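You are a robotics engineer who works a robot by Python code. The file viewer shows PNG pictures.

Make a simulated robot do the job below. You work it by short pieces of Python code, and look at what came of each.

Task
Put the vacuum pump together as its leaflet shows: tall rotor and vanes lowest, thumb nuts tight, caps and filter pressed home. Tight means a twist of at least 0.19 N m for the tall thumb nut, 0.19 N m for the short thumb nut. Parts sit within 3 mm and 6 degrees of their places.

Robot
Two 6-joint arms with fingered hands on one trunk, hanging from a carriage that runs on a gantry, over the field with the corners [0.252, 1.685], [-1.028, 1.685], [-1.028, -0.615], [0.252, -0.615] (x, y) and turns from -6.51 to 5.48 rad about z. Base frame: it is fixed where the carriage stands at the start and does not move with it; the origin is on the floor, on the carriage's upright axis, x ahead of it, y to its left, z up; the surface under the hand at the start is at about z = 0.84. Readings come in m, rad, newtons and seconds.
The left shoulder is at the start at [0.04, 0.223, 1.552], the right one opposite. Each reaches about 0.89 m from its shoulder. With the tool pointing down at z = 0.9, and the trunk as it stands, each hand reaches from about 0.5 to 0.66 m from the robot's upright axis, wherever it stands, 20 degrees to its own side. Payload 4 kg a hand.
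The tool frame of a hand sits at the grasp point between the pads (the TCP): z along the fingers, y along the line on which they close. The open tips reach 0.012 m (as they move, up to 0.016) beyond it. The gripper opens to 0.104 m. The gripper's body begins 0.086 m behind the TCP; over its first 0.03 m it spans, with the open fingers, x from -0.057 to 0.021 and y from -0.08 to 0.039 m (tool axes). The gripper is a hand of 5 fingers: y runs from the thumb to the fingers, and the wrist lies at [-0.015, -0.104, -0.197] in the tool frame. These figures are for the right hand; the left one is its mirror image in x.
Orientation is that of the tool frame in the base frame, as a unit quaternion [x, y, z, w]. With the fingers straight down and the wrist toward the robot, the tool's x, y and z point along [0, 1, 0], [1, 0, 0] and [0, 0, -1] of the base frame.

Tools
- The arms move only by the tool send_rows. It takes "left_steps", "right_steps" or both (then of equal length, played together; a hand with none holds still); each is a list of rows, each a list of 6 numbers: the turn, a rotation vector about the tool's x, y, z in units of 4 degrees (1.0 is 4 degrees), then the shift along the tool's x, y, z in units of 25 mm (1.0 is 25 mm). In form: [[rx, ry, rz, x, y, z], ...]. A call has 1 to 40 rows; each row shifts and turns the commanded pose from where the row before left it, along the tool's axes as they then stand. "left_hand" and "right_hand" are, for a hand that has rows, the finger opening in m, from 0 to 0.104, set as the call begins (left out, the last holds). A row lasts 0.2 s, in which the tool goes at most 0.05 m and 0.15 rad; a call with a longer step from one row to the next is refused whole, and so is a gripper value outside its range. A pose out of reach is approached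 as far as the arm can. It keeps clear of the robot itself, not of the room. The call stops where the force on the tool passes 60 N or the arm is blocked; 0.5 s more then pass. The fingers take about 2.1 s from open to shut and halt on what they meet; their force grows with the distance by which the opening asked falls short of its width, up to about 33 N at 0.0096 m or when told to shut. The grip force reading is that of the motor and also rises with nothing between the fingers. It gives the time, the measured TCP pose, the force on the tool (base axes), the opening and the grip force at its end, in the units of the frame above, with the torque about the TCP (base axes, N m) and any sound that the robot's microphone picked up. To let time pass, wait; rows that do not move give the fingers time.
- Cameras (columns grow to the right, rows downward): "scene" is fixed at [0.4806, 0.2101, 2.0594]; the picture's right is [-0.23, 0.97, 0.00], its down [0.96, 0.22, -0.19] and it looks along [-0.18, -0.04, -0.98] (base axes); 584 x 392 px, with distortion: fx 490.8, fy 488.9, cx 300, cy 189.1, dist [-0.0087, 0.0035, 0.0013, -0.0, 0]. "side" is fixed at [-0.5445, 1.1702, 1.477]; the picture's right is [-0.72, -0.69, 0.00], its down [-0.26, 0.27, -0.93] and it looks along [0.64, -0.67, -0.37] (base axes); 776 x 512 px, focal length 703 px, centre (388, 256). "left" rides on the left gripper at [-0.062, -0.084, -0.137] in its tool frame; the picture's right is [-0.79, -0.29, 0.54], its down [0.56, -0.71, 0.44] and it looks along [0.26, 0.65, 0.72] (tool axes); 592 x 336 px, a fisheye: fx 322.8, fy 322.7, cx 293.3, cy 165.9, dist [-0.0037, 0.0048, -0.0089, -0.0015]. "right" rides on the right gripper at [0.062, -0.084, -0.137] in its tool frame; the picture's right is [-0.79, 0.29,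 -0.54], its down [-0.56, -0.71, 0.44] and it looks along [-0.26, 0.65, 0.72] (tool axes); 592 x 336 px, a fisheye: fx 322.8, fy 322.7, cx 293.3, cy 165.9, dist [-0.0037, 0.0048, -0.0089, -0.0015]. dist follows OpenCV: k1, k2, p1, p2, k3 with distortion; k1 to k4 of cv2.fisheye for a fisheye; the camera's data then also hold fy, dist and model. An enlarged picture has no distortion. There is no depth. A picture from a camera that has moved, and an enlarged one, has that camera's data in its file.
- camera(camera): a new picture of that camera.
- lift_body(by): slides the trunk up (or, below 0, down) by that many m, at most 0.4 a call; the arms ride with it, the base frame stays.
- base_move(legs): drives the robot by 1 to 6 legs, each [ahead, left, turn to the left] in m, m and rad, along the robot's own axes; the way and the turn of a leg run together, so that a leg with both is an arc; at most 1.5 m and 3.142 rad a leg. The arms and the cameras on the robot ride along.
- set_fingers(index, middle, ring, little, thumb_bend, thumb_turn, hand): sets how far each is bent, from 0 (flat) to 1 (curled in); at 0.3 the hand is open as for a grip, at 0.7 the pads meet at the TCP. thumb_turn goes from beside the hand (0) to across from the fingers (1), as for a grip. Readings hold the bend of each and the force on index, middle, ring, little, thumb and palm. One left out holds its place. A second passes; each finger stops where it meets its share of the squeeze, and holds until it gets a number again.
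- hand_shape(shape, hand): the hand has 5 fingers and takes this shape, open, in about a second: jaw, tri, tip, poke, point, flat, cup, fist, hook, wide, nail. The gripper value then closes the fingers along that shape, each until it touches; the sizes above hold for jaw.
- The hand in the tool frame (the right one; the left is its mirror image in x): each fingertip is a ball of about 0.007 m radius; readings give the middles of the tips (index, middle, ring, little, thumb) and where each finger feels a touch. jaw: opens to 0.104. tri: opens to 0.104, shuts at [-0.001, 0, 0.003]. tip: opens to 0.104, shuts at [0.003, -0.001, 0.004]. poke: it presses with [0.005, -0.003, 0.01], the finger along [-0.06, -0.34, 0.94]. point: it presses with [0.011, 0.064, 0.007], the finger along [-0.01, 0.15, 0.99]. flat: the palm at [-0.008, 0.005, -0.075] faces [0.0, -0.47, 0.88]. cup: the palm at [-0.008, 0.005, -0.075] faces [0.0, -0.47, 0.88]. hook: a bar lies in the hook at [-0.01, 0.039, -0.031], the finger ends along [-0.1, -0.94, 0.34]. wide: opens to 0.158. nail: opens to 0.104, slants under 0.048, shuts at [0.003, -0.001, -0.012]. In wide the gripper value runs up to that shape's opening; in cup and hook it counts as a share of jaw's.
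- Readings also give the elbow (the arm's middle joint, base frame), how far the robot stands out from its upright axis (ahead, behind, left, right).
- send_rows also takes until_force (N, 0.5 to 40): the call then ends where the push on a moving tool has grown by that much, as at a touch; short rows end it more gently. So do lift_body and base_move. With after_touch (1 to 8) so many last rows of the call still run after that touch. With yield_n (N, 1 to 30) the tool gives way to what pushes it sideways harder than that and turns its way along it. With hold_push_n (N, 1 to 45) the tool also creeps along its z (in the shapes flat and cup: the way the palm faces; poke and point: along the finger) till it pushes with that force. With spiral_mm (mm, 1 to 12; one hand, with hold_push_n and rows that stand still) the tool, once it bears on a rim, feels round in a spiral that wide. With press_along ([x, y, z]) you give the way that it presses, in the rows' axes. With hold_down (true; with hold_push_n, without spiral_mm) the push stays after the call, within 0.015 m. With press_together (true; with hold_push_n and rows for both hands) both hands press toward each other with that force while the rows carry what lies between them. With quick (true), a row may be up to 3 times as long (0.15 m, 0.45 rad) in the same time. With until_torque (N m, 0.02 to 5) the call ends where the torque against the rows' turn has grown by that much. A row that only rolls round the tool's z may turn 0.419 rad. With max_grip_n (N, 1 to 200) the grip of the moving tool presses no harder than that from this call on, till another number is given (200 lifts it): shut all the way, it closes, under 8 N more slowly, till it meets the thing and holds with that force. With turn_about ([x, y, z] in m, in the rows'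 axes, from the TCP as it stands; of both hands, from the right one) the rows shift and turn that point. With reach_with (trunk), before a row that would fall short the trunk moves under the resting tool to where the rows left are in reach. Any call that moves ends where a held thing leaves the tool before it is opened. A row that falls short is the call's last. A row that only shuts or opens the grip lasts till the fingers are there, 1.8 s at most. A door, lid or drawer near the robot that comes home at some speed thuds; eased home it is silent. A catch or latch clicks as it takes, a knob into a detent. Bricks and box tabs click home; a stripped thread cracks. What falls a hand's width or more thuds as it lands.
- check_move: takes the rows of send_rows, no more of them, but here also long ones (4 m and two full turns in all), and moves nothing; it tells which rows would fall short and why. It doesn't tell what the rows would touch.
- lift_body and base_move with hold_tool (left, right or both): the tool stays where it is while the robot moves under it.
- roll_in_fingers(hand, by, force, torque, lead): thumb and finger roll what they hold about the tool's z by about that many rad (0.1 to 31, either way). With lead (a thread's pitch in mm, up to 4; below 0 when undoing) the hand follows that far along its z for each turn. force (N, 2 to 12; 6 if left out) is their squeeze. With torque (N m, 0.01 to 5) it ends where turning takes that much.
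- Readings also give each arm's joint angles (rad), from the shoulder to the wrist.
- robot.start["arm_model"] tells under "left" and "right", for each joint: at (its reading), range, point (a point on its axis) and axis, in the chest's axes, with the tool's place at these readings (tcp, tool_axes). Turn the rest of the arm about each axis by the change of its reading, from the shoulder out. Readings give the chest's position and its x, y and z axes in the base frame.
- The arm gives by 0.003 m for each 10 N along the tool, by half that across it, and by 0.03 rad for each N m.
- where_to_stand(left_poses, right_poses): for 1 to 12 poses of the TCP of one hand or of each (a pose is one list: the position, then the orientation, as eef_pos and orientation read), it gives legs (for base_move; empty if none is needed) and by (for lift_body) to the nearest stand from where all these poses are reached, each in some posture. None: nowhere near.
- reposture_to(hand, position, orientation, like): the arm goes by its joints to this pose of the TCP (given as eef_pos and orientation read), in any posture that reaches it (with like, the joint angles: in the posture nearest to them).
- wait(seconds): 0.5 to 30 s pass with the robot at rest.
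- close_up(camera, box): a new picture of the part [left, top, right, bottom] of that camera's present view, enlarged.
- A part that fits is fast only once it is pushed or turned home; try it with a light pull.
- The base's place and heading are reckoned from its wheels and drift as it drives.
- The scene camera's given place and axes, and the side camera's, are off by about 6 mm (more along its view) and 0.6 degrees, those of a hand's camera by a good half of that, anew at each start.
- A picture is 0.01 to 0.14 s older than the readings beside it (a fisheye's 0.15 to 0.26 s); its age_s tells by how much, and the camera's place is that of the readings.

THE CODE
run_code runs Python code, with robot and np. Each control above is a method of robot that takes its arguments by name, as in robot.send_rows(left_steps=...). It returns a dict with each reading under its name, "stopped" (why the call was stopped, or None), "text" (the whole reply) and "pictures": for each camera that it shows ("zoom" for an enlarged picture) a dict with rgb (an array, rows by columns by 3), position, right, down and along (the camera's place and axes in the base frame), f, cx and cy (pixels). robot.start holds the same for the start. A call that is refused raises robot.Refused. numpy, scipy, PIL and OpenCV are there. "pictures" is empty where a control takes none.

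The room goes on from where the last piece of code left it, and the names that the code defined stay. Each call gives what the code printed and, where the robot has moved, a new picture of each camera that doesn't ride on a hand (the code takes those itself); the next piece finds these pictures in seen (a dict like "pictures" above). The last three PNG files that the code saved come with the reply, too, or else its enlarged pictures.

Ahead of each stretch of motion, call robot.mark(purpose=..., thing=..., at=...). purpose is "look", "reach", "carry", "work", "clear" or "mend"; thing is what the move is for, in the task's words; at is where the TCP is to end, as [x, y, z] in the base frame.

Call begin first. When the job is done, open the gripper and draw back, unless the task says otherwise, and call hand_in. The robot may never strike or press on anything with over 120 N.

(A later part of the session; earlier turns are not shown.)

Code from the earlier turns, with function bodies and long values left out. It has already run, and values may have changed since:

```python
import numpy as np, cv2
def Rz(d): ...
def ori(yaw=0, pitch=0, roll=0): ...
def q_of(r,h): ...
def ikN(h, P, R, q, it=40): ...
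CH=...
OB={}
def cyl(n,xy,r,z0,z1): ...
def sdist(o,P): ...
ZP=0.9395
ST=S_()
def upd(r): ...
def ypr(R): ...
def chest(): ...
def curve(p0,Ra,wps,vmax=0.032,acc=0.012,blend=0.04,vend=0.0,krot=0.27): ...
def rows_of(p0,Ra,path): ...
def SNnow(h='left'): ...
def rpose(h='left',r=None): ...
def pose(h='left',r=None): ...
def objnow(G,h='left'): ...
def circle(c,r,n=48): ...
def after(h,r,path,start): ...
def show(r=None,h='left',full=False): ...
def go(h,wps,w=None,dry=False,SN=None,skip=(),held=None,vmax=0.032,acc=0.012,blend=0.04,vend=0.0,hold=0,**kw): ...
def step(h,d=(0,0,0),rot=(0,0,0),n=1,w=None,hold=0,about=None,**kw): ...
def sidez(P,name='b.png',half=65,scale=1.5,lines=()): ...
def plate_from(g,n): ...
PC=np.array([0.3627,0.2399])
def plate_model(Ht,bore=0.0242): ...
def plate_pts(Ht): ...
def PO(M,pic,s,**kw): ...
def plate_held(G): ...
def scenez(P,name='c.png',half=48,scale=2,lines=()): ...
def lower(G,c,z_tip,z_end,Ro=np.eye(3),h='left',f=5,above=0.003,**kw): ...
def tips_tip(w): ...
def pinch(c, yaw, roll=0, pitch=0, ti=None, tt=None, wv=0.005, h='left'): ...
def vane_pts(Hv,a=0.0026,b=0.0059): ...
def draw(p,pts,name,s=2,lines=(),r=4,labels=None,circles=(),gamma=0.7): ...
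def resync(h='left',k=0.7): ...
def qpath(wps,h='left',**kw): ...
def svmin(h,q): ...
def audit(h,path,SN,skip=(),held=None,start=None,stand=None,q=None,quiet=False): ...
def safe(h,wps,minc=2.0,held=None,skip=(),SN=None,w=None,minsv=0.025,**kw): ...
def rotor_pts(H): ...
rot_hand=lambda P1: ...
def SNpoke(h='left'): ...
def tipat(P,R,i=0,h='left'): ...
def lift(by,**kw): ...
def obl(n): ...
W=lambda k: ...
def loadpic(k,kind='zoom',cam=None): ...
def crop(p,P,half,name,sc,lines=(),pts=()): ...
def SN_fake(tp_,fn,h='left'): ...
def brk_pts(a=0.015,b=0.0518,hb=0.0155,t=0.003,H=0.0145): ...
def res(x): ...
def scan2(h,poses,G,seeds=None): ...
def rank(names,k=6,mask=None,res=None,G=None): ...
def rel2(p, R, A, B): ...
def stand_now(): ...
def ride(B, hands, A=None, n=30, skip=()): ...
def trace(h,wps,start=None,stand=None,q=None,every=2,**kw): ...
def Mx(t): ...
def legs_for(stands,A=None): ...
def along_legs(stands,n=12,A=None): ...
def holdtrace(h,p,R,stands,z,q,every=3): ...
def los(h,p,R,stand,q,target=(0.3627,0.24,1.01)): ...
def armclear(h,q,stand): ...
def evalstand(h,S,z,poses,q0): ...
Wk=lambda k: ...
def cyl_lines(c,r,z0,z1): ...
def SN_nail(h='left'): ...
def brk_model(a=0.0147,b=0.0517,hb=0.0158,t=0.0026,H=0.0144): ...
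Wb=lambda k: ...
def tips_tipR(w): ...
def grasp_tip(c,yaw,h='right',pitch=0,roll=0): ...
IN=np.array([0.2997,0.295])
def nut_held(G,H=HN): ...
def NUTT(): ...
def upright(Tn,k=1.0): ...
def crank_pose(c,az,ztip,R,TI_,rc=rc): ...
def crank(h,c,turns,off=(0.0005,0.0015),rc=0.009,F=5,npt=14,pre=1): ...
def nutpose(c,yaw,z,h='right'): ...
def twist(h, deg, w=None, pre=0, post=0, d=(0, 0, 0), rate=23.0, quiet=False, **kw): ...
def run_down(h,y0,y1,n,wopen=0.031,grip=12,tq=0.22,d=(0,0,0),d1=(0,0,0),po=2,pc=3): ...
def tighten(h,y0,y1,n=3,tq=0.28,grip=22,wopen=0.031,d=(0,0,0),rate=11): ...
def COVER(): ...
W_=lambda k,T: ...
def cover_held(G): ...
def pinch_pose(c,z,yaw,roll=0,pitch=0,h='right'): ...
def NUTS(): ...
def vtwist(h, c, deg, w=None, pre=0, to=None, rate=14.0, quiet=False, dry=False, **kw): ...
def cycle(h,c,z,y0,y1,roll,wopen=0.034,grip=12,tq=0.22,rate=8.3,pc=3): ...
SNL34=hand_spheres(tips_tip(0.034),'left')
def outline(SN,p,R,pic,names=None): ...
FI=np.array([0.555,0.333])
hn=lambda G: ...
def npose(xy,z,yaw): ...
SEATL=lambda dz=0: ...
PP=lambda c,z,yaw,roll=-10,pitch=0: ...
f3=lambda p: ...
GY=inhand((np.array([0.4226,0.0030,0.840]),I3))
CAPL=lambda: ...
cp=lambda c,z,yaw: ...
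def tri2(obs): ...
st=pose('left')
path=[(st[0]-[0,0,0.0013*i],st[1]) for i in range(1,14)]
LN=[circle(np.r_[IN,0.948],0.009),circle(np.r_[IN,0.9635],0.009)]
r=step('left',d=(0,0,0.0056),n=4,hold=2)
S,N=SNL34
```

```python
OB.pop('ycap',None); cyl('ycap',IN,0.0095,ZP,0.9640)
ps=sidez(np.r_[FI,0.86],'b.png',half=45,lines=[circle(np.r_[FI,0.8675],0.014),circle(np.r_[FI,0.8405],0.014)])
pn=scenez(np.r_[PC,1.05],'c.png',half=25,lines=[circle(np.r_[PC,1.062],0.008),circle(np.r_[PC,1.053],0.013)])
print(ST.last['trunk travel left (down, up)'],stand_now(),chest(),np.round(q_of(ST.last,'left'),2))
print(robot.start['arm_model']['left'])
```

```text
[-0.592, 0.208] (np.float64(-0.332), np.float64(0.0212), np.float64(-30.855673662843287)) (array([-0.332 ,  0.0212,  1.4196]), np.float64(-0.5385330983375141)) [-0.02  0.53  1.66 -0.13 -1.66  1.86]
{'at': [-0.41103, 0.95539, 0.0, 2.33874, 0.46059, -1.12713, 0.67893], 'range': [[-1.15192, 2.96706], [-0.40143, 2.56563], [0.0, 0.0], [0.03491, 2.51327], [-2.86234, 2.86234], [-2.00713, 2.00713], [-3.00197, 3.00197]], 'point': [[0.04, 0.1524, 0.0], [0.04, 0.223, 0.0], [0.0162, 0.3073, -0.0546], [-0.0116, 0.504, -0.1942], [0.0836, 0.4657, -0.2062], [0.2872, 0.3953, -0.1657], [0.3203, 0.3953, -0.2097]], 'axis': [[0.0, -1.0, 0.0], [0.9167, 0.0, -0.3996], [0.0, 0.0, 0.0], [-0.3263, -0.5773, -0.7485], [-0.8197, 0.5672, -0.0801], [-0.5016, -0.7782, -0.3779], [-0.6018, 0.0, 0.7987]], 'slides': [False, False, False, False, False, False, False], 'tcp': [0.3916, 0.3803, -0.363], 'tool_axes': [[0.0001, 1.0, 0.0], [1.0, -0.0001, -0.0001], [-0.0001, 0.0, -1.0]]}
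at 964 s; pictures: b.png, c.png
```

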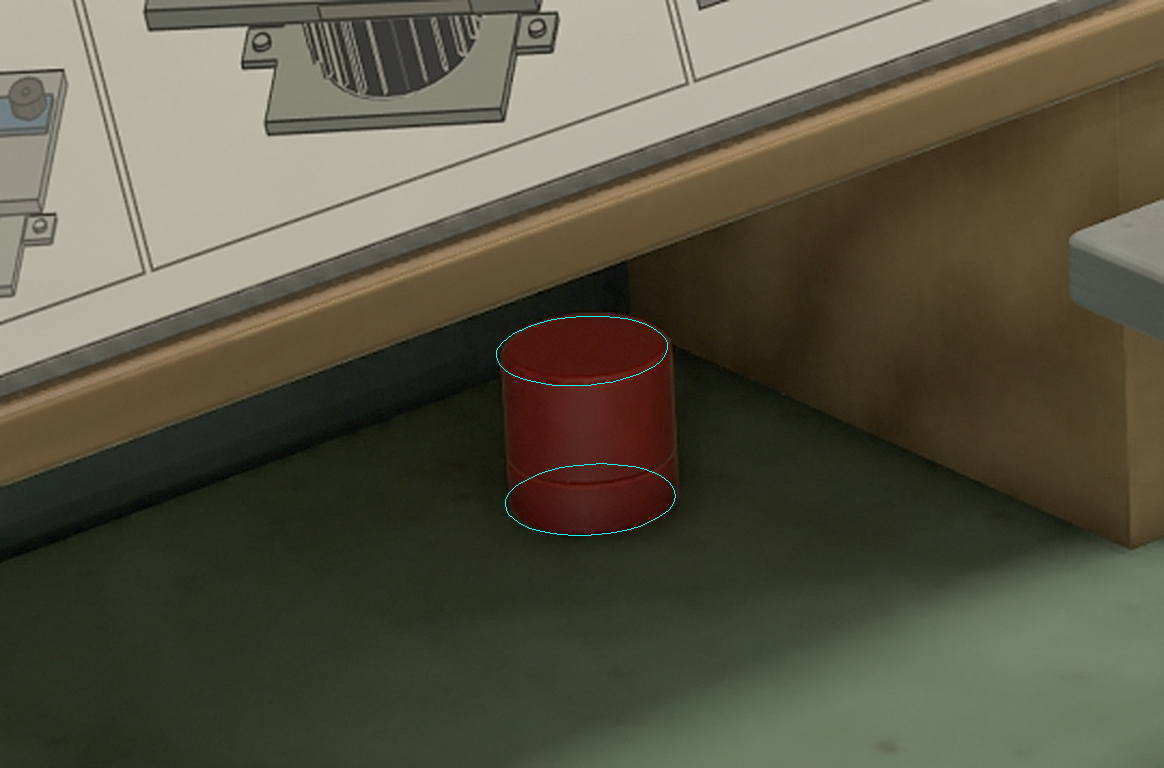

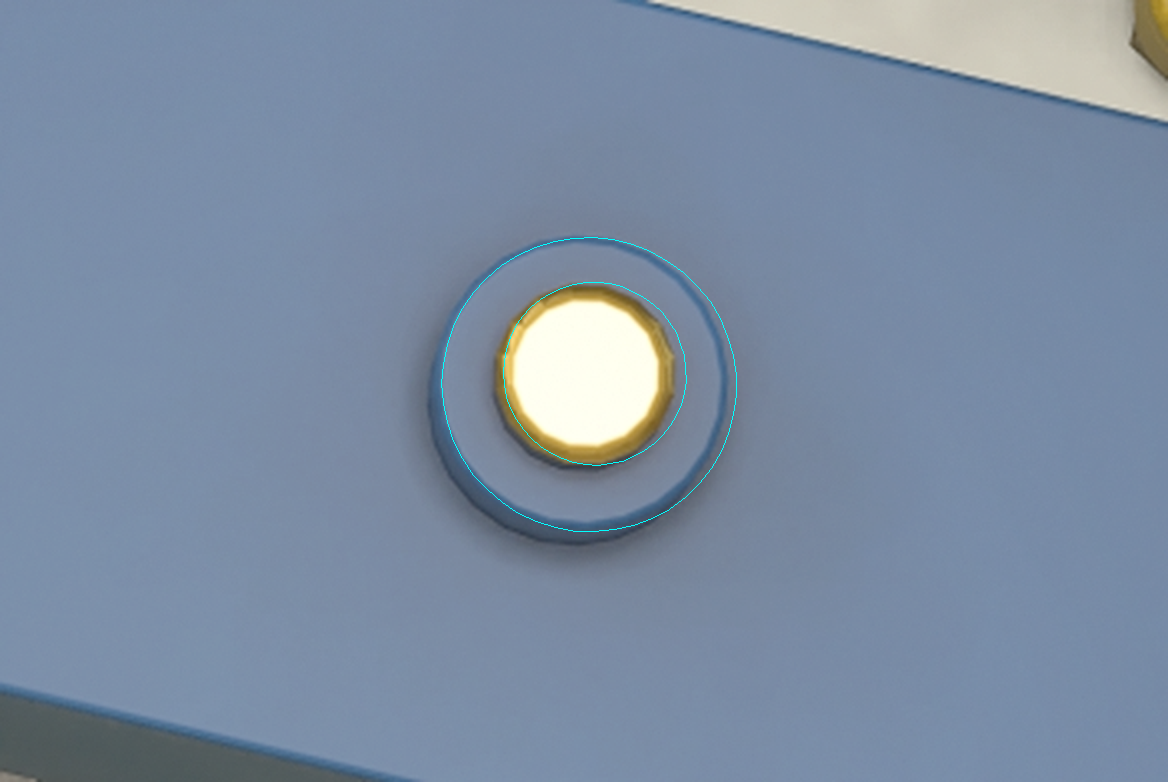

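```python
NP=np.array([0.3628,0.2391]); FI=np.array(FI[:2],float)
MCP=np.array([-0.001,0.0315,-0.0815])   # between index and middle knuckles, left tool frame
def flatpose(c,yaw,pitch,zm=0.903,back=0.0):
    R=ori(yaw,pitch,0); d=Rz(yaw)@[1,0,0]
    P=np.r_[c[0],c[1],zm]-d*(0.064+back)
    return P-R@MCP,R
poses={}
for yw in (-25,-35,-45):
    poses['A%d'%yw]=flatpose(FI,yw,30); poses['B%d'%yw]=flatpose(FI,yw,30,back=0.18)
    c=FI-0.175*(Rz(yw)@[1,0,0])[:2]; print(yw,c)
    for y2 in (-35,-10,15): poses['C%d_%d'%(yw,y2)]=PP(c,0.860,y2,0)
for y2 in (-60,-35,-10,15,40): poses['D%d'%y2]=PP(NP,1.075,y2,0); poses['E%d'%y2]=PP(NP,1.105,y2,0)
G_=np.array([(x,y,hd,z) for x in np.arange(-0.44,-0.15,0.04) for y in np.arange(-0.05,0.66,0.05) for hd in np.arange(-70,11,10) for z in (1.34,1.42,1.50)])
print(len(G_))
import time; t0=time.time()
seed=np.array([-0.2,0.7,1.7,0.3,-1.1,0.8])
out2=scan2('left',poses,G_,seed); print(time.time()-t0)
for yw in (-25,-35,-45):
    for y2 in (-35,-10):
        print(yw,y2); rank(['A%d'%yw,'B%d'%yw,'C%d_%d'%(yw,y2),'D%d'%y2,'E%d'%y2],k=4,res=out2,G=G_)
```

```text
-25 [0.3964 0.407 ]
-35 [0.4116 0.4334]
-45 [0.4313 0.4567]
3240
60.15765142440796
-25 -35
[ -0.16   0.6  -70.     1.42] 0.83 {'A-25': 0.81, 'B-25': 1.18, 'C-25_-35': 1.5, 'D-35': 1.09, 'E-35': 0.9}
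[ -0.16   0.65 -70.     1.42] 0.78 {'A-25': 0.76, 'B-25': 1.0, 'C-25_-35': 1.5, 'D-35': 0.82, 'E-35': 0.83}
[ -0.16   0.5  -70.     1.42] 0.77 {'A-25': 0.87, 'B-25': 1.3, 'C-25_-35': 1.5, 'D-35': 0.93, 'E-35': 0.75}
[ -0.16   0.   -10.     1.34] 0.76 {'A-25': 0.74, 'B-25': 0.82, 'C-25_-35': 1.5, 'D-35': 0.94, 'E-35': 0.87}
-25 -10
[ -0.2    0.6  -70.     1.42] 0.69 {'A-25': 0.67, 'B-25': 1.16, 'C-25_-10': 1.5, 'D-10': 0.94, 'E-10': 0.69}
[ -0.16   0.6  -70.     1.42] 0.65 {'A-25': 0.81, 'B-25': 1.18, 'C-25_-10': 1.5, 'D-10': 0.69, 'E-10': 0.63}
[ -0.2    0.65 -70.     1.42] 0.62 {'A-25': 0.6, 'B-25': 1.14, 'C-25_-10': 1.5, 'D-10': 0.84, 'E-10': 0.85}
[ -0.16  -0.05 -10.     1.34] 0.62 {'A-25': 0.6, 'B-25': 0.8, 'C-25_-10': 1.5, 'D-10': 0.79, 'E-10': 0.7}
-35 -35
[ -0.16   0.55 -70.     1.42] 0.69 {'A-35': 0.67, 'B-35': 1.13, 'C-35_-35': 1.5, 'D-35': 1.05, 'E-35': 0.74}
[ -0.2    0.05 -20.     1.34] 0.65 {'A-35': 0.63, 'B-35': 0.99, 'C-35_-35': 1.28, 'D-35': 0.75, 'E-35': 0.65}
[ -0.16   0.6  -70.     1.42] 0.64 {'A-35': 0.62, 'B-35': 1.05, 'C-35_-35': 1.5, 'D-35': 1.09, 'E-35': 0.9}
[ -0.24   0.15 -30.     1.34] 0.63 {'A-35': 0.61, 'B-35': 0.8, 'C-35_-35': 1.17, 'D-35': 0.89, 'E-35': 0.8}
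-35 -10
[ -0.16   0.6  -70.     1.42] 0.63 {'A-35': 0.62, 'B-35': 1.05, 'C-35_-10': 1.5, 'D-10': 0.69, 'E-10': 0.63}
[ -0.2    0.25 -40.     1.42] 0.61 {'A-35': 0.97, 'B-35': 0.59, 'C-35_-10': 1.5, 'D-10': 0.98, 'E-10': 0.63}
[ -0.16   0.25 -40.     1.42] 0.55 {'A-35': 0.86, 'B-35': 0.53, 'C-35_-10': 1.5, 'D-10': 0.69, 'E-10': 0.55}
[ -0.16   0.65 -70.     1.42] 0.53 {'A-35': 0.58, 'B-35': 0.98, 'C-35_-10': 1.5, 'D-10': 0.51, 'E-10': 0.51}
-45 -35
[ -0.2    0.35 -50.     1.42] 0.71 {'A-45': 0.92, 'B-45': 0.69, 'C-45_-35': 1.1, 'D-35': 0.95, 'E-35': 0.79}
[ -0.24   0.25 -40.     1.34] 0.69 {'A-45': 0.68, 'B-45': 0.7, 'C-45_-35': 0.74, 'D-35': 0.84, 'E-35': 0.76}
[ -0.2    0.3  -40.     1.42] 0.62 {'A-45': 0.6, 'B-45': 1.08, 'C-45_-35': 1.35, 'D-35': 1.12, 'E-35': 0.86}
[ -0.2    0.25 -40.     1.42] 0.59 {'A-45': 0.58, 'B-45': 0.93, 'C-45_-35': 1.03, 'D-35': 0.8, 'E-35': 0.64}
-45 -10
[ -0.2    0.25 -40.     1.42] 0.59 {'A-45': 0.58, 'B-45': 0.93, 'C-45_-10': 1.5, 'D-10': 0.98, 'E-10': 0.63}
[ -0.2    0.35 -50.     1.42] 0.58 {'A-45': 0.92, 'B-45': 0.69, 'C-45_-10': 1.5, 'D-10': 0.89, 'E-10': 0.56}
[ -0.16   0.25 -40.     1.42] 0.56 {'A-45': 0.83, 'B-45': 1.0, 'C-45_-10': 1.48, 'D-10': 0.69, 'E-10': 0.55}
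[ -0.24   0.4  -60.     1.42] 0.56 {'A-45': 0.58, 'B-45': 0.54, 'C-45_-10': 1.42, 'D-10': 0.86, 'E-10': 0.56}
at 964 s; pictures: none, as the robot has not moved
```

```python
def seqscan(h,path,G,seed,it=8):
    c=np.cos(np.radians(G[:,2])); s=np.sin(np.radians(G[:,2])); Rc=np.zeros((len(G),3,3)); Rc[:,0,0]=c;Rc[:,0,1]=-s;Rc[:,1,0]=s;Rc[:,1,1]=c;Rc[:,2,2]=1
    q=seed; SC=[];Q=[];CL=[]
    for k,(p,R) in enumerate(path):
        P=np.einsum('nji,nj->ni',Rc,np.array(p)-G[:,[0,1,3]]); RR=np.einsum('nji,jk->nik',Rc,R)
        qn,e,m,sv,pt=ikN(h,P,RR,q,it=40 if k==0 else it)
        sc=np.where(e<1e-3,np.minimum(np.minimum(m/0.3,sv/0.06),1.5),-1)
        if k: sc=np.where(np.abs(qn-q).max(1)>0.6,np.minimum(sc,0.1),sc)
        q=qn; SC.append(sc); Q.append(qn)
    return np.array(SC),np.array(Q)
def fseq(yw,y2,y3,pitch=30,L=0.175):
    c=FI-L*(Rz(yw)@[1,0,0])[:2]
    A=flatpose(FI,yw,pitch); B=flatpose(FI,yw,pitch,back=L)
    C0=PP(c,0.91,y2,0); C=PP(c,0.860,y2,0); M=PP((0.385,0.39),1.07,(y2+y3)/2,0); E=PP(NP,1.10,y3,0); D=PP(NP,1.07,y3,0)
    P=[A]; idx={}
    for n,w in (('B',[B]),('C',[C0,C]),('D',[C0,M,E,D])):
        P+=curve(*P[-1],w,vmax=0.04,acc=1); idx[n]=len(P)
    return P,idx
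G2=np.array([(x,y,hd,z) for x in np.arange(-0.36,-0.11,0.04) for y in np.arange(0.05,0.66,0.05) for hd in np.arange(-70,-9,10) for z in (1.42,)])
t0=time.time(); RES={}
for cfg in [(-30,-30,-30),(-40,-30,-30),(-30,-10,-10)]:
    P,idx=fseq(*cfg)
    for sn,sd in (('a',[-0.2,0.7,1.7,0.3,-1.1,0.8]),('b',[-0.2,0.7,1.7,0.0,0.6,0.0])):
        SC,Q=seqscan('left',P,G2,np.array(sd)); RES[cfg+(sn,)]=(SC,Q,P,idx); S=SC.min(0)
        print(cfg,sn,len(P),round(time.time()-t0))
        for i in np.argsort(-S)[:4]:
            st_=(G2[i][[0,1,3]],np.radians(G2[i][2])); cl=min(armclear('left',Q[k,i],st_)+(k,) for k in range(0,len(P),2))
            print('   ',np.round(G2[i],2),round(S[i],2),'@',SC[:,i].argmin(),'qA',np.round(Q[0,i],2),'qD',np.round(Q[-1,i],2),cl)
```

```text
(-30, -30, -30) a 22 3
    [ -0.16   0.6  -70.     1.42] 0.7 @ 0 qA [-0.06  0.44  0.88 -1.64 -0.4   2.39] qD [ 0.29  0.12  1.88 -0.28 -1.65  0.6 ] (-130.7, 'rack', 'arm', 14)
    [ -0.16   0.65 -70.     1.42] 0.66 @ 0 qA [ 0.09  0.39  0.76 -1.7  -0.39  2.37] qD [ 0.41  0.05  1.7  -0.34 -1.59  0.59] (-119.5, 'rack', 'arm', 10)
    [ -0.2    0.65 -70.     1.42] 0.54 @ 0 qA [ 0.19  0.45  0.58 -1.94 -0.33  2.63] qD [ 0.45  0.16  1.63 -0.24 -1.56  0.61] (-115.3, 'rack', 'arm', 14)
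    [ -0.12   0.6  -70.     1.42] 0.53 @ 21 qA [-0.13  0.37  1.   -1.54 -0.46  2.25] qD [ 0.26 -0.01  1.93 -0.41 -1.66  0.55] (-127.0, 'rack', 'arm', 10)
(-30, -30, -30) b 22 6
    [ -0.16   0.25 -30.     1.42] 0.23 @ 6 qA [ 0.08  0.31  0.84 -0.49  0.3   0.75] qD [ 0.12 -0.08  2.2  -0.07 -1.68 -0.05] (-42.4, 'rack', 'arm', 16)
    [ -0.16   0.2  -10.     1.42] 0.0 @ 21 qA [ 0.57  0.13  0.15 -0.81  0.61  0.65] qD [ 0.28  0.08  1.95 -2.86  1.6   2.89] (44.8, 'table', 'arm', 0)
    [ -0.12   0.4  -20.     1.42] -1.0 @ 13 qA [ 0.26 -0.08  0.75 -0.65  0.18  0.5 ] qD [ 0.18 -0.17  2.03 -2.86  1.59  2.8 ] (12.5, 'rack', 'arm', 14)
    [ -0.12   0.4  -10.     1.42] -1.0 @ 0 qA [ 0.43 -0.17  0.46 -0.66  0.27  0.36] qD [ 0.16 -0.17  1.97 -2.86  1.56  2.56] (43.3, 'table', 'arm', 0)
(-40, -30, -30) a 22 10
    [ -0.12   0.6  -70.     1.42] 0.53 @ 21 qA [-0.17  0.49  0.99 -1.9  -0.31  2.63] qD [ 0.26 -0.01  1.93 -0.41 -1.66  0.55] (-156.8, 'rack', 'arm', 4)
    [ -0.16   0.65 -70.     1.42] 0.48 @ 0 qA [ 0.05  0.5   0.77 -2.18 -0.24  2.86] qD [ 0.41  0.05  1.7  -0.34 -1.59  0.59] (-148.2, 'rack', 'arm', 10)
    [ -0.12   0.65 -70.     1.42] 0.36 @ 21 qA [-0.04  0.43  0.9  -1.91 -0.29  2.56] qD [ 0.38 -0.06  1.75 -0.46 -1.6   0.57] (-150.6, 'rack', 'arm', 10)
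    [ -0.16   0.6  -70.     1.42] 0.34 @ 0 qA [-0.09  0.56  0.87 -2.13 -0.26  2.9 ] qD [ 0.29  0.12  1.88 -0.28 -1.65  0.6 ] (-152.0, 'rack', 'arm', 10)
(-40, -30, -30) b 22 13
    [ -0.36   0.05 -70.     1.42] -1.0 @ 0 qA [-0.48  0.71  0.22  0.2   0.82  1.09] qD [-1.15  1.73  1.96  1.98  1.12 -0.01] (26.4, 'plate', 'arm', 0)
    [ -0.36   0.05 -60.     1.42] -1.0 @ 0 qA [-0.35  0.77  0.38  0.03  0.75  1.09] qD [-1.15  1.8   1.86  1.9   0.75  0.23] (21.9, 'plate', 'arm', 0)
    [ -0.36   0.05 -50.     1.42] -1.0 @ 0 qA [ 0.1   0.75  0.09 -0.35  0.92  1.05] qD [-1.05  1.43  1.01 -0.39  0.33  2.26] (20.8, 'plate', 'arm', 0)
    [ -0.36   0.05 -40.     1.42] -1.0 @ 0 qA [ 0.22  0.7   0.28 -0.54  0.81  1.05] qD [-0.41  1.5   1.36 -1.52  0.51  3.  ] (28.8, 'plate', 'arm', 0)
(-30, -10, -10) a 22 17
    [ -0.2    0.6  -70.     1.42] 0.59 @ 18 qA [ 0.04  0.5   0.73 -1.83 -0.34  2.62] qD [ 0.38  0.15  1.7  -0.41 -1.71  0.88] (-91.0, 'rack', 'arm', 10)
    [ -0.2    0.65 -70.     1.42] 0.54 @ 0 qA [ 0.19  0.45  0.58 -1.94 -0.33  2.63] qD [ 0.51  0.08  1.51 -0.47 -1.64  0.9 ] (-83.7, 'rack', 'arm', 10)
    [ -0.16   0.65 -70.     1.42] 0.51 @ 21 qA [ 0.09  0.39  0.76 -1.7  -0.39  2.37] qD [ 0.47 -0.02  1.57 -0.57 -1.67  0.89] (-92.0, 'rack', 'arm', 4)
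    [ -0.16   0.6  -70.     1.42] 0.46 @ 18 qA [-0.06  0.44  0.88 -1.64 -0.4   2.39] qD [ 0.35  0.04  1.76 -0.52 -1.73  0.85] (-97.8, 'rack', 'arm', 4)
(-30, -10, -10) b 22 20
    [ -0.2    0.2  -30.     1.42] 0.22 @ 6 qA [ 0.24  0.39  0.52 -0.5   0.5   0.77] qD [ 0.13  0.06  2.14 -0.15 -1.66  0.3 ] (3.6, 'rack', 'arm', 16)
    [ -0.12   0.4  -20.     1.42] -1.0 @ 7 qA [ 0.26 -0.08  0.75 -0.65  0.18  0.5 ] qD [ 0.06 -0.17  2.19 -2.86  1.6   2.85] (40.0, 'rack', 'arm', 8)
    [ -0.12   0.4  -10.     1.42] -1.0 @ 0 qA [ 0.43 -0.17  0.46 -0.66  0.27  0.36] qD [ 0.02 -0.17  2.13 -2.86  1.53  2.57] (43.3, 'table', 'arm', 0)
    [ -0.12   0.45 -70.     1.42] -1.0 @ 9 qA [-0.53  0.65  1.56  2.17  0.63 -1.2 ] qD [-0.84  2.57  2.51  2.86  1.12  0.34] (-98.9, 'rack', 'arm', 6)
at 964 s; pictures: none, as the robot has not moved
```

```python
def seqscan(h,path,G,seed,it=8,obs=('rack','table','plate','cover','leaflet','shelf')):
    c=np.cos(np.radians(G[:,2])); s=np.sin(np.radians(G[:,2])); Rc=np.zeros((len(G),3,3)); Rc[:,0,0]=c;Rc[:,0,1]=-s;Rc[:,1,0]=s;Rc[:,1,1]=c;Rc[:,2,2]=1
    q=seed; SC=[];Q=[];CL=[]
    for k,(p,R) in enumerate(path):
        P=np.einsum('nji,nj->ni',Rc,np.array(p)-G[:,[0,1,3]]); RR=np.einsum('nji,jk->nik',Rc,R)
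        qn,e,m,sv,pt=ikN(h,P,RR,q,it=40 if k==0 else it)
        pt=np.array(pt); pt=pt if pt.shape[0]==len(G) else pt.transpose(1,0,2)
        W=np.einsum('nij,nkj->nki',Rc,pt)+G[:,None,[0,1,3]]
        pts=[(W[:,2]*(1-u)+W[:,4]*u,0.07-0.02*u) for u in np.linspace(0,1,5)]+[(W[:,0]*(1-u)+W[:,2]*u,0.08) for u in (0.5,1)]+[(W[:,3],0.06)]
        cl=np.min([sdist(OB[o],X)-r for o in obs for X,r in pts],0)
        sc=np.where(e<1e-3,np.minimum(np.minimum(m/0.3,sv/0.06),1.5),-1)
        if k: sc=np.where(np.abs(qn-q).max(1)>0.6,np.minimum(sc,0.1),sc)
        q=qn; SC.append(sc); Q.append(qn); CL.append(cl)
    return np.array(SC),np.array(Q),np.array(CL)
def fseq1(yw,y2,pitch=30,L=0.175):
    c=FI-L*(Rz(yw)@[1,0,0])[:2]
    A=flatpose(FI,yw,pitch); B=flatpose(FI,yw,pitch,back=L)
    C0=PP(c,0.90,y2,0); C=PP(c,0.860,y2,0)
    P=[A]
    for w in ([B],[C0,C]): P+=curve(*P[-1],w,vmax=0.05,acc=1)
    return P
G3=np.array([(x,y,hd,z) for x in np.arange(-0.44,-0.15,0.04) for y in np.arange(0.0,0.61,0.06) for hd in np.arange(-60,11,10) for z in (1.18,1.26,1.34)])
t0=time.time(); RES={}
for cfg in [(-20,-15,30),(-30,-20,30),(-40,-25,30)]:
    P=fseq1(*cfg)
    SC,Q,CL=seqscan('left',P,G3,np.array([-0.2,0.7,1.7,0.3,-1.1,0.8])); RES[cfg]=(SC,Q,CL,P)
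    S=np.minimum(SC.min(0),CL.min(0)/0.03)
    print(cfg,len(P),round(time.time()-t0))
    for z in (1.18,1.26,1.34):
      for i in np.argsort(-np.where(G3[:,3]==z,S,-9))[:3]:
        print('   ',np.round(G3[i],2),round(SC[:,i].min(),2),'@',SC[:,i].argmin(),'cl',round(CL[:,i].min()*1000),'qA',np.round(Q[0,i],2),'qC',np.round(Q[-1,i],2))
```

```text
(-20, -15, 30) 9 5
    [ -0.36   0.3  -20.     1.18] 1.0 @ 0 cl 26 qA [ 0.8   0.13  0.81  0.28 -0.45 -0.21] qC [ 0.71  0.15  1.34  0.1  -1.41  0.04]
    [ -0.32   0.24 -20.     1.18] 1.37 @ 0 cl 26 qA [ 0.58  0.24  1.17  0.36 -0.6  -0.17] qC [ 0.55  0.31  1.59  0.25 -1.5   0.08]
    [ -0.4    0.3  -30.     1.18] 0.89 @ 0 cl 26 qA [ 0.77  0.34  0.78  0.39 -0.42 -0.16] qC [ 0.65  0.42  1.34  0.27 -1.37  0.15]
    [ -0.28   0.18 -20.     1.26] 1.04 @ 0 cl 26 qA [ 0.4   0.34  1.18  0.58 -0.45 -0.3 ] qC [ 0.28  0.46  1.67  0.39 -1.29  0.13]
    [ -0.28   0.24 -20.     1.26] 1.11 @ 0 cl 26 qA [ 0.44  0.21  1.15  0.38 -0.44 -0.2 ] qC [ 0.34  0.28  1.65  0.22 -1.34  0.1 ]
    [ -0.24   0.18 -20.     1.26] 0.97 @ 4 cl 26 qA [ 0.25  0.34  1.37  0.47 -0.47 -0.15] qC [ 0.14  0.5   1.83  0.39 -1.31  0.21]
    [ -0.2    0.24 -20.     1.34] 0.8 @ 4 cl 26 qA [ 0.21  0.16  1.23  0.34 -0.28 -0.2 ] qC [ 0.06  0.22  1.77  0.14 -1.18  0.14]
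    [ -0.16   0.18 -10.     1.34] 0.97 @ 0 cl 23 qA [ 0.21  0.12  1.3   0.62 -0.4  -0.55] qC [ 0.08  0.15  1.79  0.19 -1.22 -0.05]
    [ -0.2    0.18 -10.     1.34] 0.86 @ 0 cl 23 qA [ 0.35  0.13  1.12  0.73 -0.38 -0.66] qC [ 0.2   0.15  1.64  0.21 -1.19 -0.08]
(-30, -20, 30) 9 9
    [ -0.36   0.36 -30.     1.18] 1.12 @ 0 cl 34 qA [ 0.68  0.32  0.99  0.55 -0.55 -0.33] qC [ 0.61  0.37  1.46  0.27 -1.43  0.11]
    [ -0.32   0.24 -20.     1.18] 1.24 @ 0 cl 33 qA [ 0.63  0.33  1.11  0.76 -0.67 -0.52] qC [ 0.57  0.4   1.54  0.4  -1.46 -0.01]
    [ -0.28   0.12 -10.     1.18] 1.11 @ 4 cl 36 qA [ 0.67  0.36  1.07  0.99 -0.78 -0.77] qC [ 0.59  0.43  1.5   0.54 -1.46 -0.18]
    [ -0.24   0.36 -30.     1.26] 1.31 @ 0 cl 40 qA [ 0.26  0.25  1.39  0.33 -0.48 -0.1 ] qC [ 0.19  0.31  1.85  0.18 -1.39  0.25]
    [ -0.2    0.36 -30.     1.26] 1.29 @ 4 cl 38 qA [ 0.14  0.22  1.54  0.23 -0.51 -0.02] qC [ 0.09  0.28  1.98  0.14 -1.43  0.27]
    [-0.16  0.12  0.    1.26] 1.15 @ 0 cl 42 qA [ 0.41  0.18  1.32  0.94 -0.79 -0.85] qC [ 0.33  0.21  1.73  0.42 -1.44 -0.28]
    [ -0.16   0.3  -20.     1.34] 0.98 @ 0 cl 45 qA [ 0.16  0.13  1.37  0.6  -0.41 -0.52] qC [ 0.02  0.13  1.84  0.12 -1.22  0.04]
    [ -0.2    0.3  -20.     1.34] 0.92 @ 0 cl 45 qA [ 0.29  0.15  1.21  0.71 -0.39 -0.63] qC [ 0.13  0.16  1.7   0.15 -1.19  0.02]
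    [-0.16  0.12  0.    1.34] 0.9 @ 0 cl 45 qA [ 0.48  0.17  0.98  1.21 -0.66 -1.21] qC [ 0.28  0.18  1.55  0.4  -1.22 -0.36]
(-40, -25, 30) 10 14
    [-0.16  0.    0.    1.18] 1.22 @ 0 cl 35 qA [ 0.62  0.49  1.11  1.38 -1.08 -1.07] qC [ 0.52  0.62  1.54  0.88 -1.47 -0.4 ]
    [ -0.24   0.12 -10.     1.18] 1.14 @ 4 cl 35 qA [ 0.61  0.44  1.13  1.22 -0.93 -0.92] qC [ 0.52  0.54  1.56  0.7  -1.46 -0.23]
    [-0.2   0.06  0.    1.18] 1.13 @ 0 cl 35 qA [ 0.72  0.34  1.02  1.22 -1.04 -1.07] qC [ 0.63  0.41  1.47  0.67 -1.52 -0.41]
    [-0.16  0.12  0.    1.26] 1.27 @ 0 cl 35 qA [ 0.52  0.24  1.14  1.18 -0.93 -1.1 ] qC [ 0.4   0.29  1.62  0.55 -1.42 -0.38]
    [ -0.2    0.24 -10.     1.26] 1.17 @ 4 cl 35 qA [ 0.45  0.19  1.24  0.98 -0.78 -0.89] qC [ 0.36  0.21  1.69  0.36 -1.41 -0.21]
    [ -0.16   0.24 -10.     1.26] 1.07 @ 4 cl 35 qA [ 0.31  0.19  1.44  0.92 -0.8  -0.8 ] qC [ 0.24  0.22  1.85  0.36 -1.45 -0.17]
    [ -0.16   0.24 -10.     1.34] 0.97 @ 4 cl 35 qA [ 0.36  0.19  1.14  1.16 -0.67 -1.13] qC [ 0.19  0.18  1.67  0.34 -1.22 -0.25]
    [ -0.16   0.18 -10.     1.34] 0.93 @ 4 cl 35 qA [ 0.37  0.31  1.1   1.34 -0.71 -1.22] qC [ 0.16  0.36  1.65  0.51 -1.18 -0.24]
    [ -0.16   0.12 -10.     1.34] 0.89 @ 0 cl 35 qA [ 0.4   0.42  0.99  1.53 -0.77 -1.35] qC [ 0.13  0.52  1.6   0.69 -1.1  -0.27]
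at 964 s; pictures: none, as the robot has not moved
```

```python
def fseq1(yw,y2,pitch=30,L=0.2,roll=-20):
    c=FI-L*(Rz(yw)@[1,0,0])[:2]
    A=flatpose(FI,yw,pitch); B=flatpose(FI,yw,pitch,back=L)
    C0=PP(c,0.90,y2,roll); C=PP(c,0.860,y2,roll)
    P=[A]
    for w in ([B],[C0,C]): P+=curve(*P[-1],w,vmax=0.05,acc=1)
    return P,c
G4=np.array([(x,y,hd,z) for x in np.arange(-0.36,-0.15,0.03) for y in np.arange(0.06,0.43,0.04) for hd in np.arange(-35,1,5) for z in (1.28,)])
t0=time.time(); RES={}
for yw,y2,y3 in [(-27,0,0),(-27,0,20),(-27,-10,-10)]:
    P,c=fseq1(yw,y2)
    SC,Q,CL=seqscan('left',P,G4,np.array([0.3,0.3,1.3,0.5,-0.5,-0.3]))
    for up in (0.20,):
        G5=G4+[0,0,0,up]; s=(P[-1][0]+[0,0,up],P[-1][1]); P2=curve(*s,[PP((0.37,0.34),1.105,(y2+y3)/2,-20),PP(NP,1.105,y3,-20),PP(NP,1.07,y3,-20)],vmax=0.05,acc=1)
        SC2,Q2,CL2=seqscan('left',P2,G5,Q[-1]); RES[(yw,y2,y3,up)]=(SC,Q,CL,SC2,Q2,CL2)
        S=np.min([SC.min(0),CL.min(0)/0.03,SC2.min(0),CL2.min(0)/0.05],0)
        print(yw,y2,y3,up,np.round(c,3),round(time.time()-t0))
        for i in np.argsort(-S)[:6]:
            st_=(G5[i][[0,1,3]],np.radians(G5[i][2]))
            print('   ',np.round(G4[i],2),round(SC[:,i].min(),2),round(SC2[:,i].min(),2),'cl',round(CL[:,i].min()*1000),round(CL2[:,i].min()*1000),'qA',np.round(Q[0,i],2),'qD',np.round(Q2[-1,i],2),'los',los('left',*P2[-1],st_,Q2[-1,i],target=(*NP,1.06)))
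```

```text
-27 0 0 0.2 [0.377 0.424] 2
    [-0.21  0.06 -5.    1.28] 0.73 0.8 cl 30 176 qA [ 0.52  0.35  1.02  1.21 -0.68 -1.02] qD [ 0.23  0.07  1.81  0.29 -1.35  0.25] los 0.128
    [ -0.33   0.3  -30.     1.28] 0.71 0.83 cl 45 126 qA [ 0.53  0.36  0.92  0.76 -0.35 -0.49] qD [ 0.39  0.08  1.52  0.01 -1.19  0.64] los 0.107
    [ -0.3    0.3  -30.     1.28] 0.7 0.72 cl 45 108 qA [ 0.39  0.35  1.11  0.59 -0.37 -0.29] qD [ 0.32  0.05  1.63 -0.02 -1.23  0.64] los 0.103
    [ -0.3    0.18 -20.     1.28] 0.68 0.96 cl 44 170 qA [ 0.56  0.4   0.91  1.1  -0.49 -0.85] qD [ 0.32  0.12  1.64  0.17 -1.24  0.48] los 0.119
    [ -0.3    0.26 -25.     1.28] 0.85 0.66 cl 45 141 qA [ 0.47  0.34  1.04  0.78 -0.42 -0.52] qD [ 0.34  0.03  1.62  0.02 -1.23  0.56] los 0.111
    [ -0.27   0.14 -15.     1.28] 0.65 0.87 cl 40 176 qA [ 0.53  0.38  0.98  1.12 -0.55 -0.89] qD [ 0.29  0.09  1.71  0.2  -1.28  0.4 ] los 0.124
-27 0 20 0.2 [0.377 0.424] 5
    [ -0.33   0.22 -25.     1.28] 0.59 0.69 cl 45 162 qA [ 0.6   0.42  0.82  1.11 -0.43 -0.85] qD [ 0.36  0.04  1.54 -0.21 -1.21  0.91] los 0.147
    [ -0.3    0.22 -25.     1.28] 0.64 0.58 cl 45 146 qA [ 0.44  0.42  1.05  0.93 -0.43 -0.6 ] qD [ 0.28  0.    1.65 -0.24 -1.25  0.9 ] los 0.145
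    [ -0.24   0.06 -10.     1.28] 0.55 0.77 cl 31 182 qA [ 0.55  0.44  0.92  1.32 -0.64 -1.08] qD [ 0.2   0.06  1.8  -0.01 -1.27  0.65] los 0.154
    [ -0.3    0.18 -20.     1.28] 0.68 0.54 cl 44 177 qA [ 0.56  0.4   0.91  1.1  -0.49 -0.85] qD [ 0.31 -0.01  1.62 -0.2  -1.23  0.81] los 0.149
    [ -0.33   0.26 -30.     1.28] 0.52 0.76 cl 45 131 qA [ 0.49  0.44  0.95  0.91 -0.37 -0.57] qD [ 0.34  0.06  1.56 -0.25 -1.24  0.99] los 0.14
    [ -0.33   0.34 -35.     1.28] 0.52 0.55 cl 45 101 qA [ 0.46  0.38  0.98  0.55 -0.31 -0.23] qD [ 0.39 -0.01  1.47 -0.37 -1.23  1.09] los 0.132
-27 -10 -10 0.2 [0.377 0.424] 8
    [ -0.3    0.26 -25.     1.28] 0.85 0.86 cl 45 124 qA [ 0.47  0.34  1.04  0.78 -0.42 -0.52] qD [ 0.36  0.09  1.61  0.2  -1.25  0.39] los 0.098
    [ -0.3    0.22 -20.     1.28] 0.77 0.8 cl 45 153 qA [ 0.56  0.32  0.93  0.95 -0.46 -0.76] qD [ 0.39  0.07  1.57  0.24 -1.26  0.3 ] los 0.106
    [ -0.27   0.26 -25.     1.28] 0.85 0.77 cl 45 106 qA [ 0.35  0.33  1.21  0.65 -0.43 -0.37] qD [ 0.28  0.06  1.72  0.17 -1.28  0.4 ] los 0.093
    [ -0.27   0.22 -20.     1.28] 0.92 0.73 cl 45 139 qA [ 0.43  0.32  1.13  0.82 -0.48 -0.58] qD [ 0.31  0.05  1.69  0.22 -1.29  0.31] los 0.101
    [-0.21  0.06 -5.    1.28] 0.73 1.0 cl 30 174 qA [ 0.52  0.35  1.02  1.21 -0.68 -1.02] qD [ 0.27  0.13  1.77  0.46 -1.38  0.11] los 0.119
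    [ -0.33   0.38 -35.     1.28] 0.72 0.81 cl 43 80 qA [ 0.52  0.31  0.91  0.42 -0.29 -0.17] qD [ 0.45  0.07  1.44  0.07 -1.17  0.54] los 0.082
at 964 s; pictures: none, as the robot has not moved
```

```python
B_=(-0.29,0.25,-24.0); DZ=-0.15; YW=-27
pe,Re=flatpose(FI,YW,30,zm=0.965,back=0.30)
pr,Rr=rel2(pe,Re,B_,stand_now()); pr=pr-[0,0,DZ]
print(np.round(pe,3),np.round(pr,3),ypr(Rr))
p0,Ra=pose('left')
wR=[(p0+[-0.001,0,0.026],Ra),(np.array([0.262,0.275,1.01]),ori(55,5,-8)),(pr,Rr)]
go('left',wR,dry='check',SN=SNL34,skip=('ycap','inlet'))
q=trace('left',wR)
SNR=SNnow('right')
ride(B_,{'left':(pr,Rr,SNL34),'right':(*rpose('right'),SNR)})
```

```text
[0.243 0.493 0.879] [0.226 0.199 1.029] [-33.8557  30.      -0.    ]
rows 20 ik err 0.0116 margin 0.00 dq 0.36 sv 0.004@16 clear [(14.7, 'cover', 'iT', 0), (15.4, 'plate', 'tT', 0), (31.3, 'nutSL', 'i2', 0), (32.4, 'flange', 'iT', 0)] arm (113.3, 'cover', 'arm')
left hand would fall short: row 18 (row 18: the arm can't take that pose from this posture; short by 0.004 m and 0.087 rad; the last pose is in reach with the trunk moved by 0.05 m; with reach_with the robot looks for a place from which the rows are in reach)
0 [0.296 0.297 0.97 ] [ 73.   0. -10.] [-0.02  0.54  1.69 -0.13 -1.68  1.86] e 0.0000 m 0.33 sv 0.106 elbow [-0.07  0.33  1.12]
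2 [0.283 0.289 0.997] [66.  2. -9.] [-0.08  0.56  1.83 -0.14 -1.71  1.78] e 0.0000 m 0.29 sv 0.094 elbow [-0.08  0.35  1.13]
4 [0.264 0.275 1.008] [55.  5. -9.] [-0.18  0.56  1.96 -0.19 -1.65  1.65] e 0.0000 m 0.36 sv 0.087 elbow [-0.11  0.36  1.13]
6 [0.257 0.264 1.013] [ 43.   9. -10.] [-0.29  0.59  2.03 -0.23 -1.48  1.58] e 0.0000 m 0.48 sv 0.081 elbow [-0.13  0.38  1.14]
8 [0.252 0.253 1.015] [ 30.  13. -10.] [-0.42  0.64  2.08 -0.27 -1.27  1.55] e 0.0000 m 0.43 sv 0.074 elbow [-0.15  0.41  1.16]
10 [0.246 0.242 1.018] [ 18.  17. -10.] [-0.54  0.73  2.09 -0.33 -1.05  1.56] e 0.0000 m 0.42 sv 0.062 elbow [-0.16  0.44  1.18]
12 [0.241 0.231 1.021] [ 6. 21. -9.] [-0.67  0.86  2.07 -0.44 -0.83  1.67] e 0.0000 m 0.44 sv 0.044 elbow [-0.15  0.48  1.22]
14 [0.236 0.22  1.024] [-8. 25. -7.] [-0.81  1.05  2.   -0.69 -0.64  1.97] e 0.0000 m 0.34 sv 0.024 elbow [-0.12  0.5   1.28]
16 [0.231 0.209 1.026] [-21.  28.  -4.] [-1.06  1.47  1.9  -1.09 -0.72  2.6 ] e 0.0018 m 0.10 sv 0.004 elbow [-0.04  0.5   1.36]
18 [0.227 0.2   1.028] [-32.  30.  -1.] [-1.15  1.78  1.84 -1.23 -0.93  2.87] e 0.0112 m 0.00 sv 0.040 elbow [-0.01  0.49  1.38]
19 [0.226 0.199 1.029] [-34.  30.  -0.] [-1.15  1.77  1.84 -1.26 -0.9   2.86] e 0.0116 m 0.00 sv 0.037 elbow [-0.02  0.49  1.38]
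left [(40.0, 'rack', 'arm'), (63.7, 'cover', 'i2'), (75.4, 'ycap', 'iT')] mid [0.239 0.351 1.029] end [0.243 0.493 1.029] [-27.  30.  -0.]
right [(366.1, 'table', 'iT'), (401.3, 'compr1', 'i1'), (442.6, 'compr0', 'i1')] mid [-0.157 -0.328  1.022] end [-0.114 -0.207  1.022] [-63.6   0.1  -0. ]
at 964 s; pictures: scene, side
```

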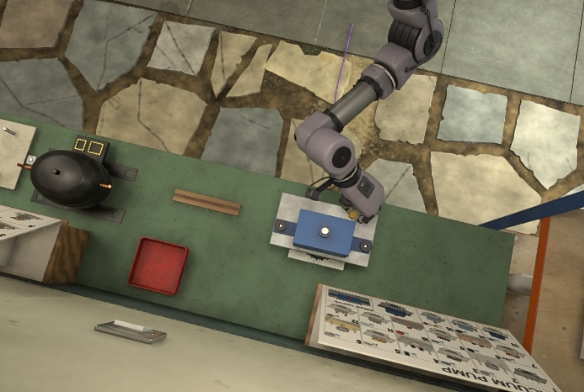

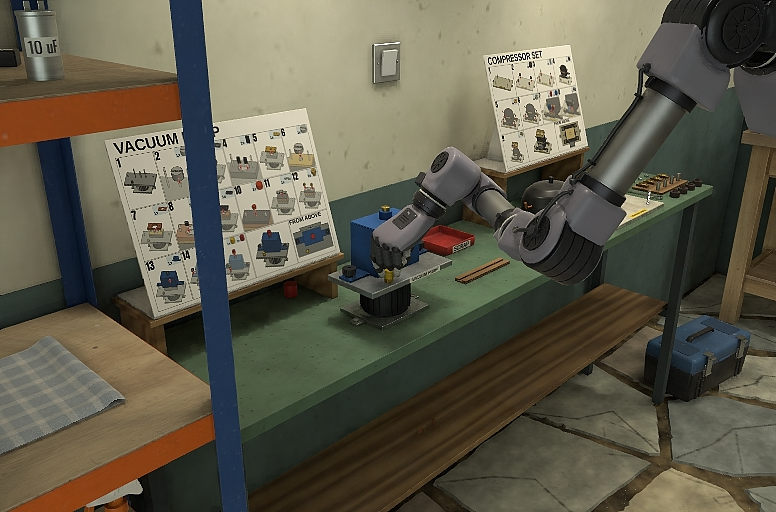

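```python
pe=np.array([0.245,0.49,0.90]); Re=ori(-15,5,0)
pr,Rr=rel2(pe,Re,B_,stand_now()); pr=pr-[0,0,DZ]
print(np.round(pe,3),np.round(pr,3),ypr(Rr))
wR=[(p0+[-0.001,0,0.026],Ra),(np.array([0.262,0.275,1.015]),ori(55,0,-8)),(pr,Rr)]
go('left',wR,dry='check',SN=SNL34,skip=('ycap','inlet'))
q=trace('left',wR,every=3)
ride(B_,{'left':(pr,Rr,SNL34)})
stB=(np.array([B_[0],B_[1],chest()[0][2]+DZ]),np.radians(B_[2]))
print('--- insertion')
q1=trace('left',[flatpose(FI,YW,30,zm=0.91,back=0.17),flatpose(FI,YW,30)],start=(pe,Re),stand=stB,q=q,every=1)
print('--- drag')
q2=trace('left',[flatpose(FI,YW,30,back=0.2)],start=flatpose(FI,YW,30),stand=stB,q=q1,every=1)
```

```text
[0.245 0.49  0.9  ] [0.228 0.196 1.05 ] [-21.8557   5.       0.    ]
rows 18 ik err 0.0441 margin 0.28 dq 0.24 sv 0.004@13 clear [(14.7, 'cover', 'iT', 0), (15.4, 'plate', 'tT', 0), (31.3, 'nutSL', 'i2', 0), (32.5, 'flange', 'iT', 0)] arm (113.4, 'cover', 'arm')
left hand would fall short: row 15, 16 (row 15: the arm can't take that pose from this posture; short by 0.008 m and 0.122 rad; the last pose is in reach with the trunk moved by 0.05 m; with reach_with the robot looks for a place from which the rows are in reach)
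0 [0.296 0.297 0.97 ] [ 73.   0. -10.] [-0.02  0.54  1.69 -0.13 -1.68  1.86] e 0.0000 m 0.33 sv 0.106 elbow [-0.07  0.33  1.12]
3 [0.272 0.281 1.007] [60.  0. -9.] [-0.13  0.62  1.92 -0.04 -1.71  1.75] e 0.0000 m 0.30 sv 0.081 elbow [-0.09  0.37  1.14]
6 [0.256 0.261 1.021] [41.  2. -7.] [-0.27  0.7   2.07  0.   -1.57  1.58] e 0.0000 m 0.44 sv 0.064 elbow [-0.1   0.4   1.16]
9 [0.247 0.241 1.03 ] [22.  4. -5.] [-0.4   0.83  2.16  0.06 -1.37  1.44] e 0.0000 m 0.35 sv 0.048 elbow [-0.11  0.44  1.19]
12 [0.239 0.221 1.039] [ 3.  5. -3.] [-0.57  1.06  2.21  0.13 -1.11  1.41] e 0.0000 m 0.30 sv 0.021 elbow [-0.08  0.48  1.26]
15 [0.23  0.201 1.048] [-16.   5.  -1.] [-0.81  1.43  2.21  0.09 -0.74  1.54] e 0.0343 m 0.30 sv 0.014 elbow [-0.06  0.49  1.31]
17 [0.228 0.196 1.05 ] [-22.   5.   0.] [-0.82  1.47  2.21  0.1  -0.66  1.48] e 0.0441 m 0.30 sv 0.015 elbow [-0.05  0.5   1.32]
left [(43.0, 'rack', 'arm'), (54.3, 'cover', 'i2'), (77.7, 'cnip', 'i1')] mid [0.241 0.348 1.05 ] end [0.245 0.49  1.05 ] [-15.   5.   0.]
--- insertion
0 [0.249 0.488 0.897] [-15.   6.  -0.] [-0.81  1.44  2.19  0.07 -0.65  1.48] e 0.0337 m 0.32 sv 0.013 elbow [-0.07  0.75  1.17]
1 [0.26  0.483 0.89 ] [-17.   8.  -0.] [-0.8   1.41  2.13 -0.04 -0.64  1.54] e 0.0000 m 0.36 sv 0.009 elbow [-0.04  0.76  1.21]
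2 [0.277 0.474 0.879] [-18.  12.  -1.] [-1.01  1.72  1.96 -0.53 -0.57  2.28] e 0.0000 m 0.14 sv 0.034 elbow [0.03 0.72 1.27]
3 [0.295 0.465 0.866] [-20.  16.  -1.] [-1.15  1.93  1.84 -0.79 -0.66  2.71] e 0.0000 m 0.01 sv 0.061 elbow [0.08 0.68 1.29]
4 [0.313 0.456 0.854] [-22.  20.  -1.] [-1.15  2.06  1.74 -0.89 -0.78  2.93] e 0.0677 m 0.00 sv 0.080 elbow [0.11 0.65 1.31]
5 [0.332 0.447 0.842] [-24.  24.  -1.] [-1.15  2.15  1.67 -0.93 -0.89  3.  ] e 0.1290 m 0.00 sv 0.092 elbow [0.12 0.63 1.32]
6 [0.352 0.438 0.831] [-26.  28.  -0.] [-1.15  2.22  1.61 -0.93 -0.99  3.  ] e 0.1841 m 0.00 sv 0.101 elbow [0.13 0.61 1.33]
7 [0.377 0.425 0.824] [-27.  30.  -0.] [-1.15  2.29  1.54 -0.89 -1.03  3.  ] e 0.2223 m 0.00 sv 0.104 elbow [0.14 0.59 1.33]
8 [0.405 0.411 0.822] [-27.  30.   0.] [-1.15  2.35  1.48 -0.85 -1.01  3.  ] e 0.2434 m 0.00 sv 0.103 elbow [0.15 0.57 1.34]
9 [0.433 0.396 0.82 ] [-27.  30.   0.] [-1.15  2.41  1.41 -0.8  -0.97  3.  ] e 0.2632 m 0.00 sv 0.099 elbow [0.16 0.55 1.35]
10 [0.461 0.382 0.819] [-27.  30.   0.] [-1.15  2.47  1.33 -0.77 -0.92  3.  ] e 0.2855 m 0.00 sv 0.095 elbow [0.16 0.53 1.35]
11 [0.487 0.369 0.818] [-27.  30.   0.] [-1.15  2.52  1.26 -0.74 -0.87  3.  ] e 0.3085 m 0.00 sv 0.090 elbow [0.16 0.51 1.36]
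12 [0.504 0.36  0.817] [-27.  30.   0.] [-1.15  2.54  1.21 -0.72 -0.84  3.  ] e 0.3243 m 0.00 sv 0.086 elbow [0.16 0.5  1.36]
13 [0.51  0.357 0.817] [-27.  30.   0.] [-1.15  2.55  1.19 -0.71 -0.82  3.  ] e 0.3306 m 0.00 sv 0.085 elbow [0.17 0.5  1.36]
--- drag
0 [0.504 0.36  0.817] [-27.  30.   0.] [-1.15  2.54  1.21 -0.72 -0.84  3.  ] e 0.3251 m 0.00 sv 0.086 elbow [0.16 0.5  1.36]
1 [0.488 0.368 0.817] [-27.  30.   0.] [-1.15  2.52  1.26 -0.73 -0.87  3.  ] e 0.3111 m 0.00 sv 0.090 elbow [0.16 0.51 1.36]
2 [0.463 0.381 0.817] [-27.  30.   0.] [-1.15  2.47  1.33 -0.76 -0.92  3.  ] e 0.2905 m 0.00 sv 0.095 elbow [0.16 0.53 1.35]
3 [0.435 0.395 0.817] [-27.  30.   0.] [-1.15  2.42  1.4  -0.8  -0.97  3.  ] e 0.2708 m 0.00 sv 0.099 elbow [0.16 0.54 1.35]
4 [0.407 0.409 0.817] [-27.  30.   0.] [-1.15  2.36  1.47 -0.84 -1.01  3.  ] e 0.2536 m 0.00 sv 0.103 elbow [0.15 0.56 1.34]
5 [0.38  0.423 0.817] [-27.  30.   0.] [-1.15  2.3   1.53 -0.89 -1.05  3.  ] e 0.2391 m 0.00 sv 0.106 elbow [0.14 0.58 1.33]
6 [0.354 0.436 0.817] [-27.  30.   0.] [-1.15  2.23  1.58 -0.94 -1.08  3.  ] e 0.2279 m 0.00 sv 0.107 elbow [0.14 0.6  1.33]
7 [0.338 0.445 0.817] [-27.  30.   0.] [-1.15  2.19  1.61 -0.97 -1.1   3.  ] e 0.2218 m 0.00 sv 0.103 elbow [0.13 0.61 1.32]
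8 [0.332 0.448 0.817] [-27.  30.   0.] [-1.15  2.17  1.62 -0.98 -1.1   3.  ] e 0.2198 m 0.00 sv 0.100 elbow [0.13 0.62 1.32]
at 964 s; pictures: scene, side
```

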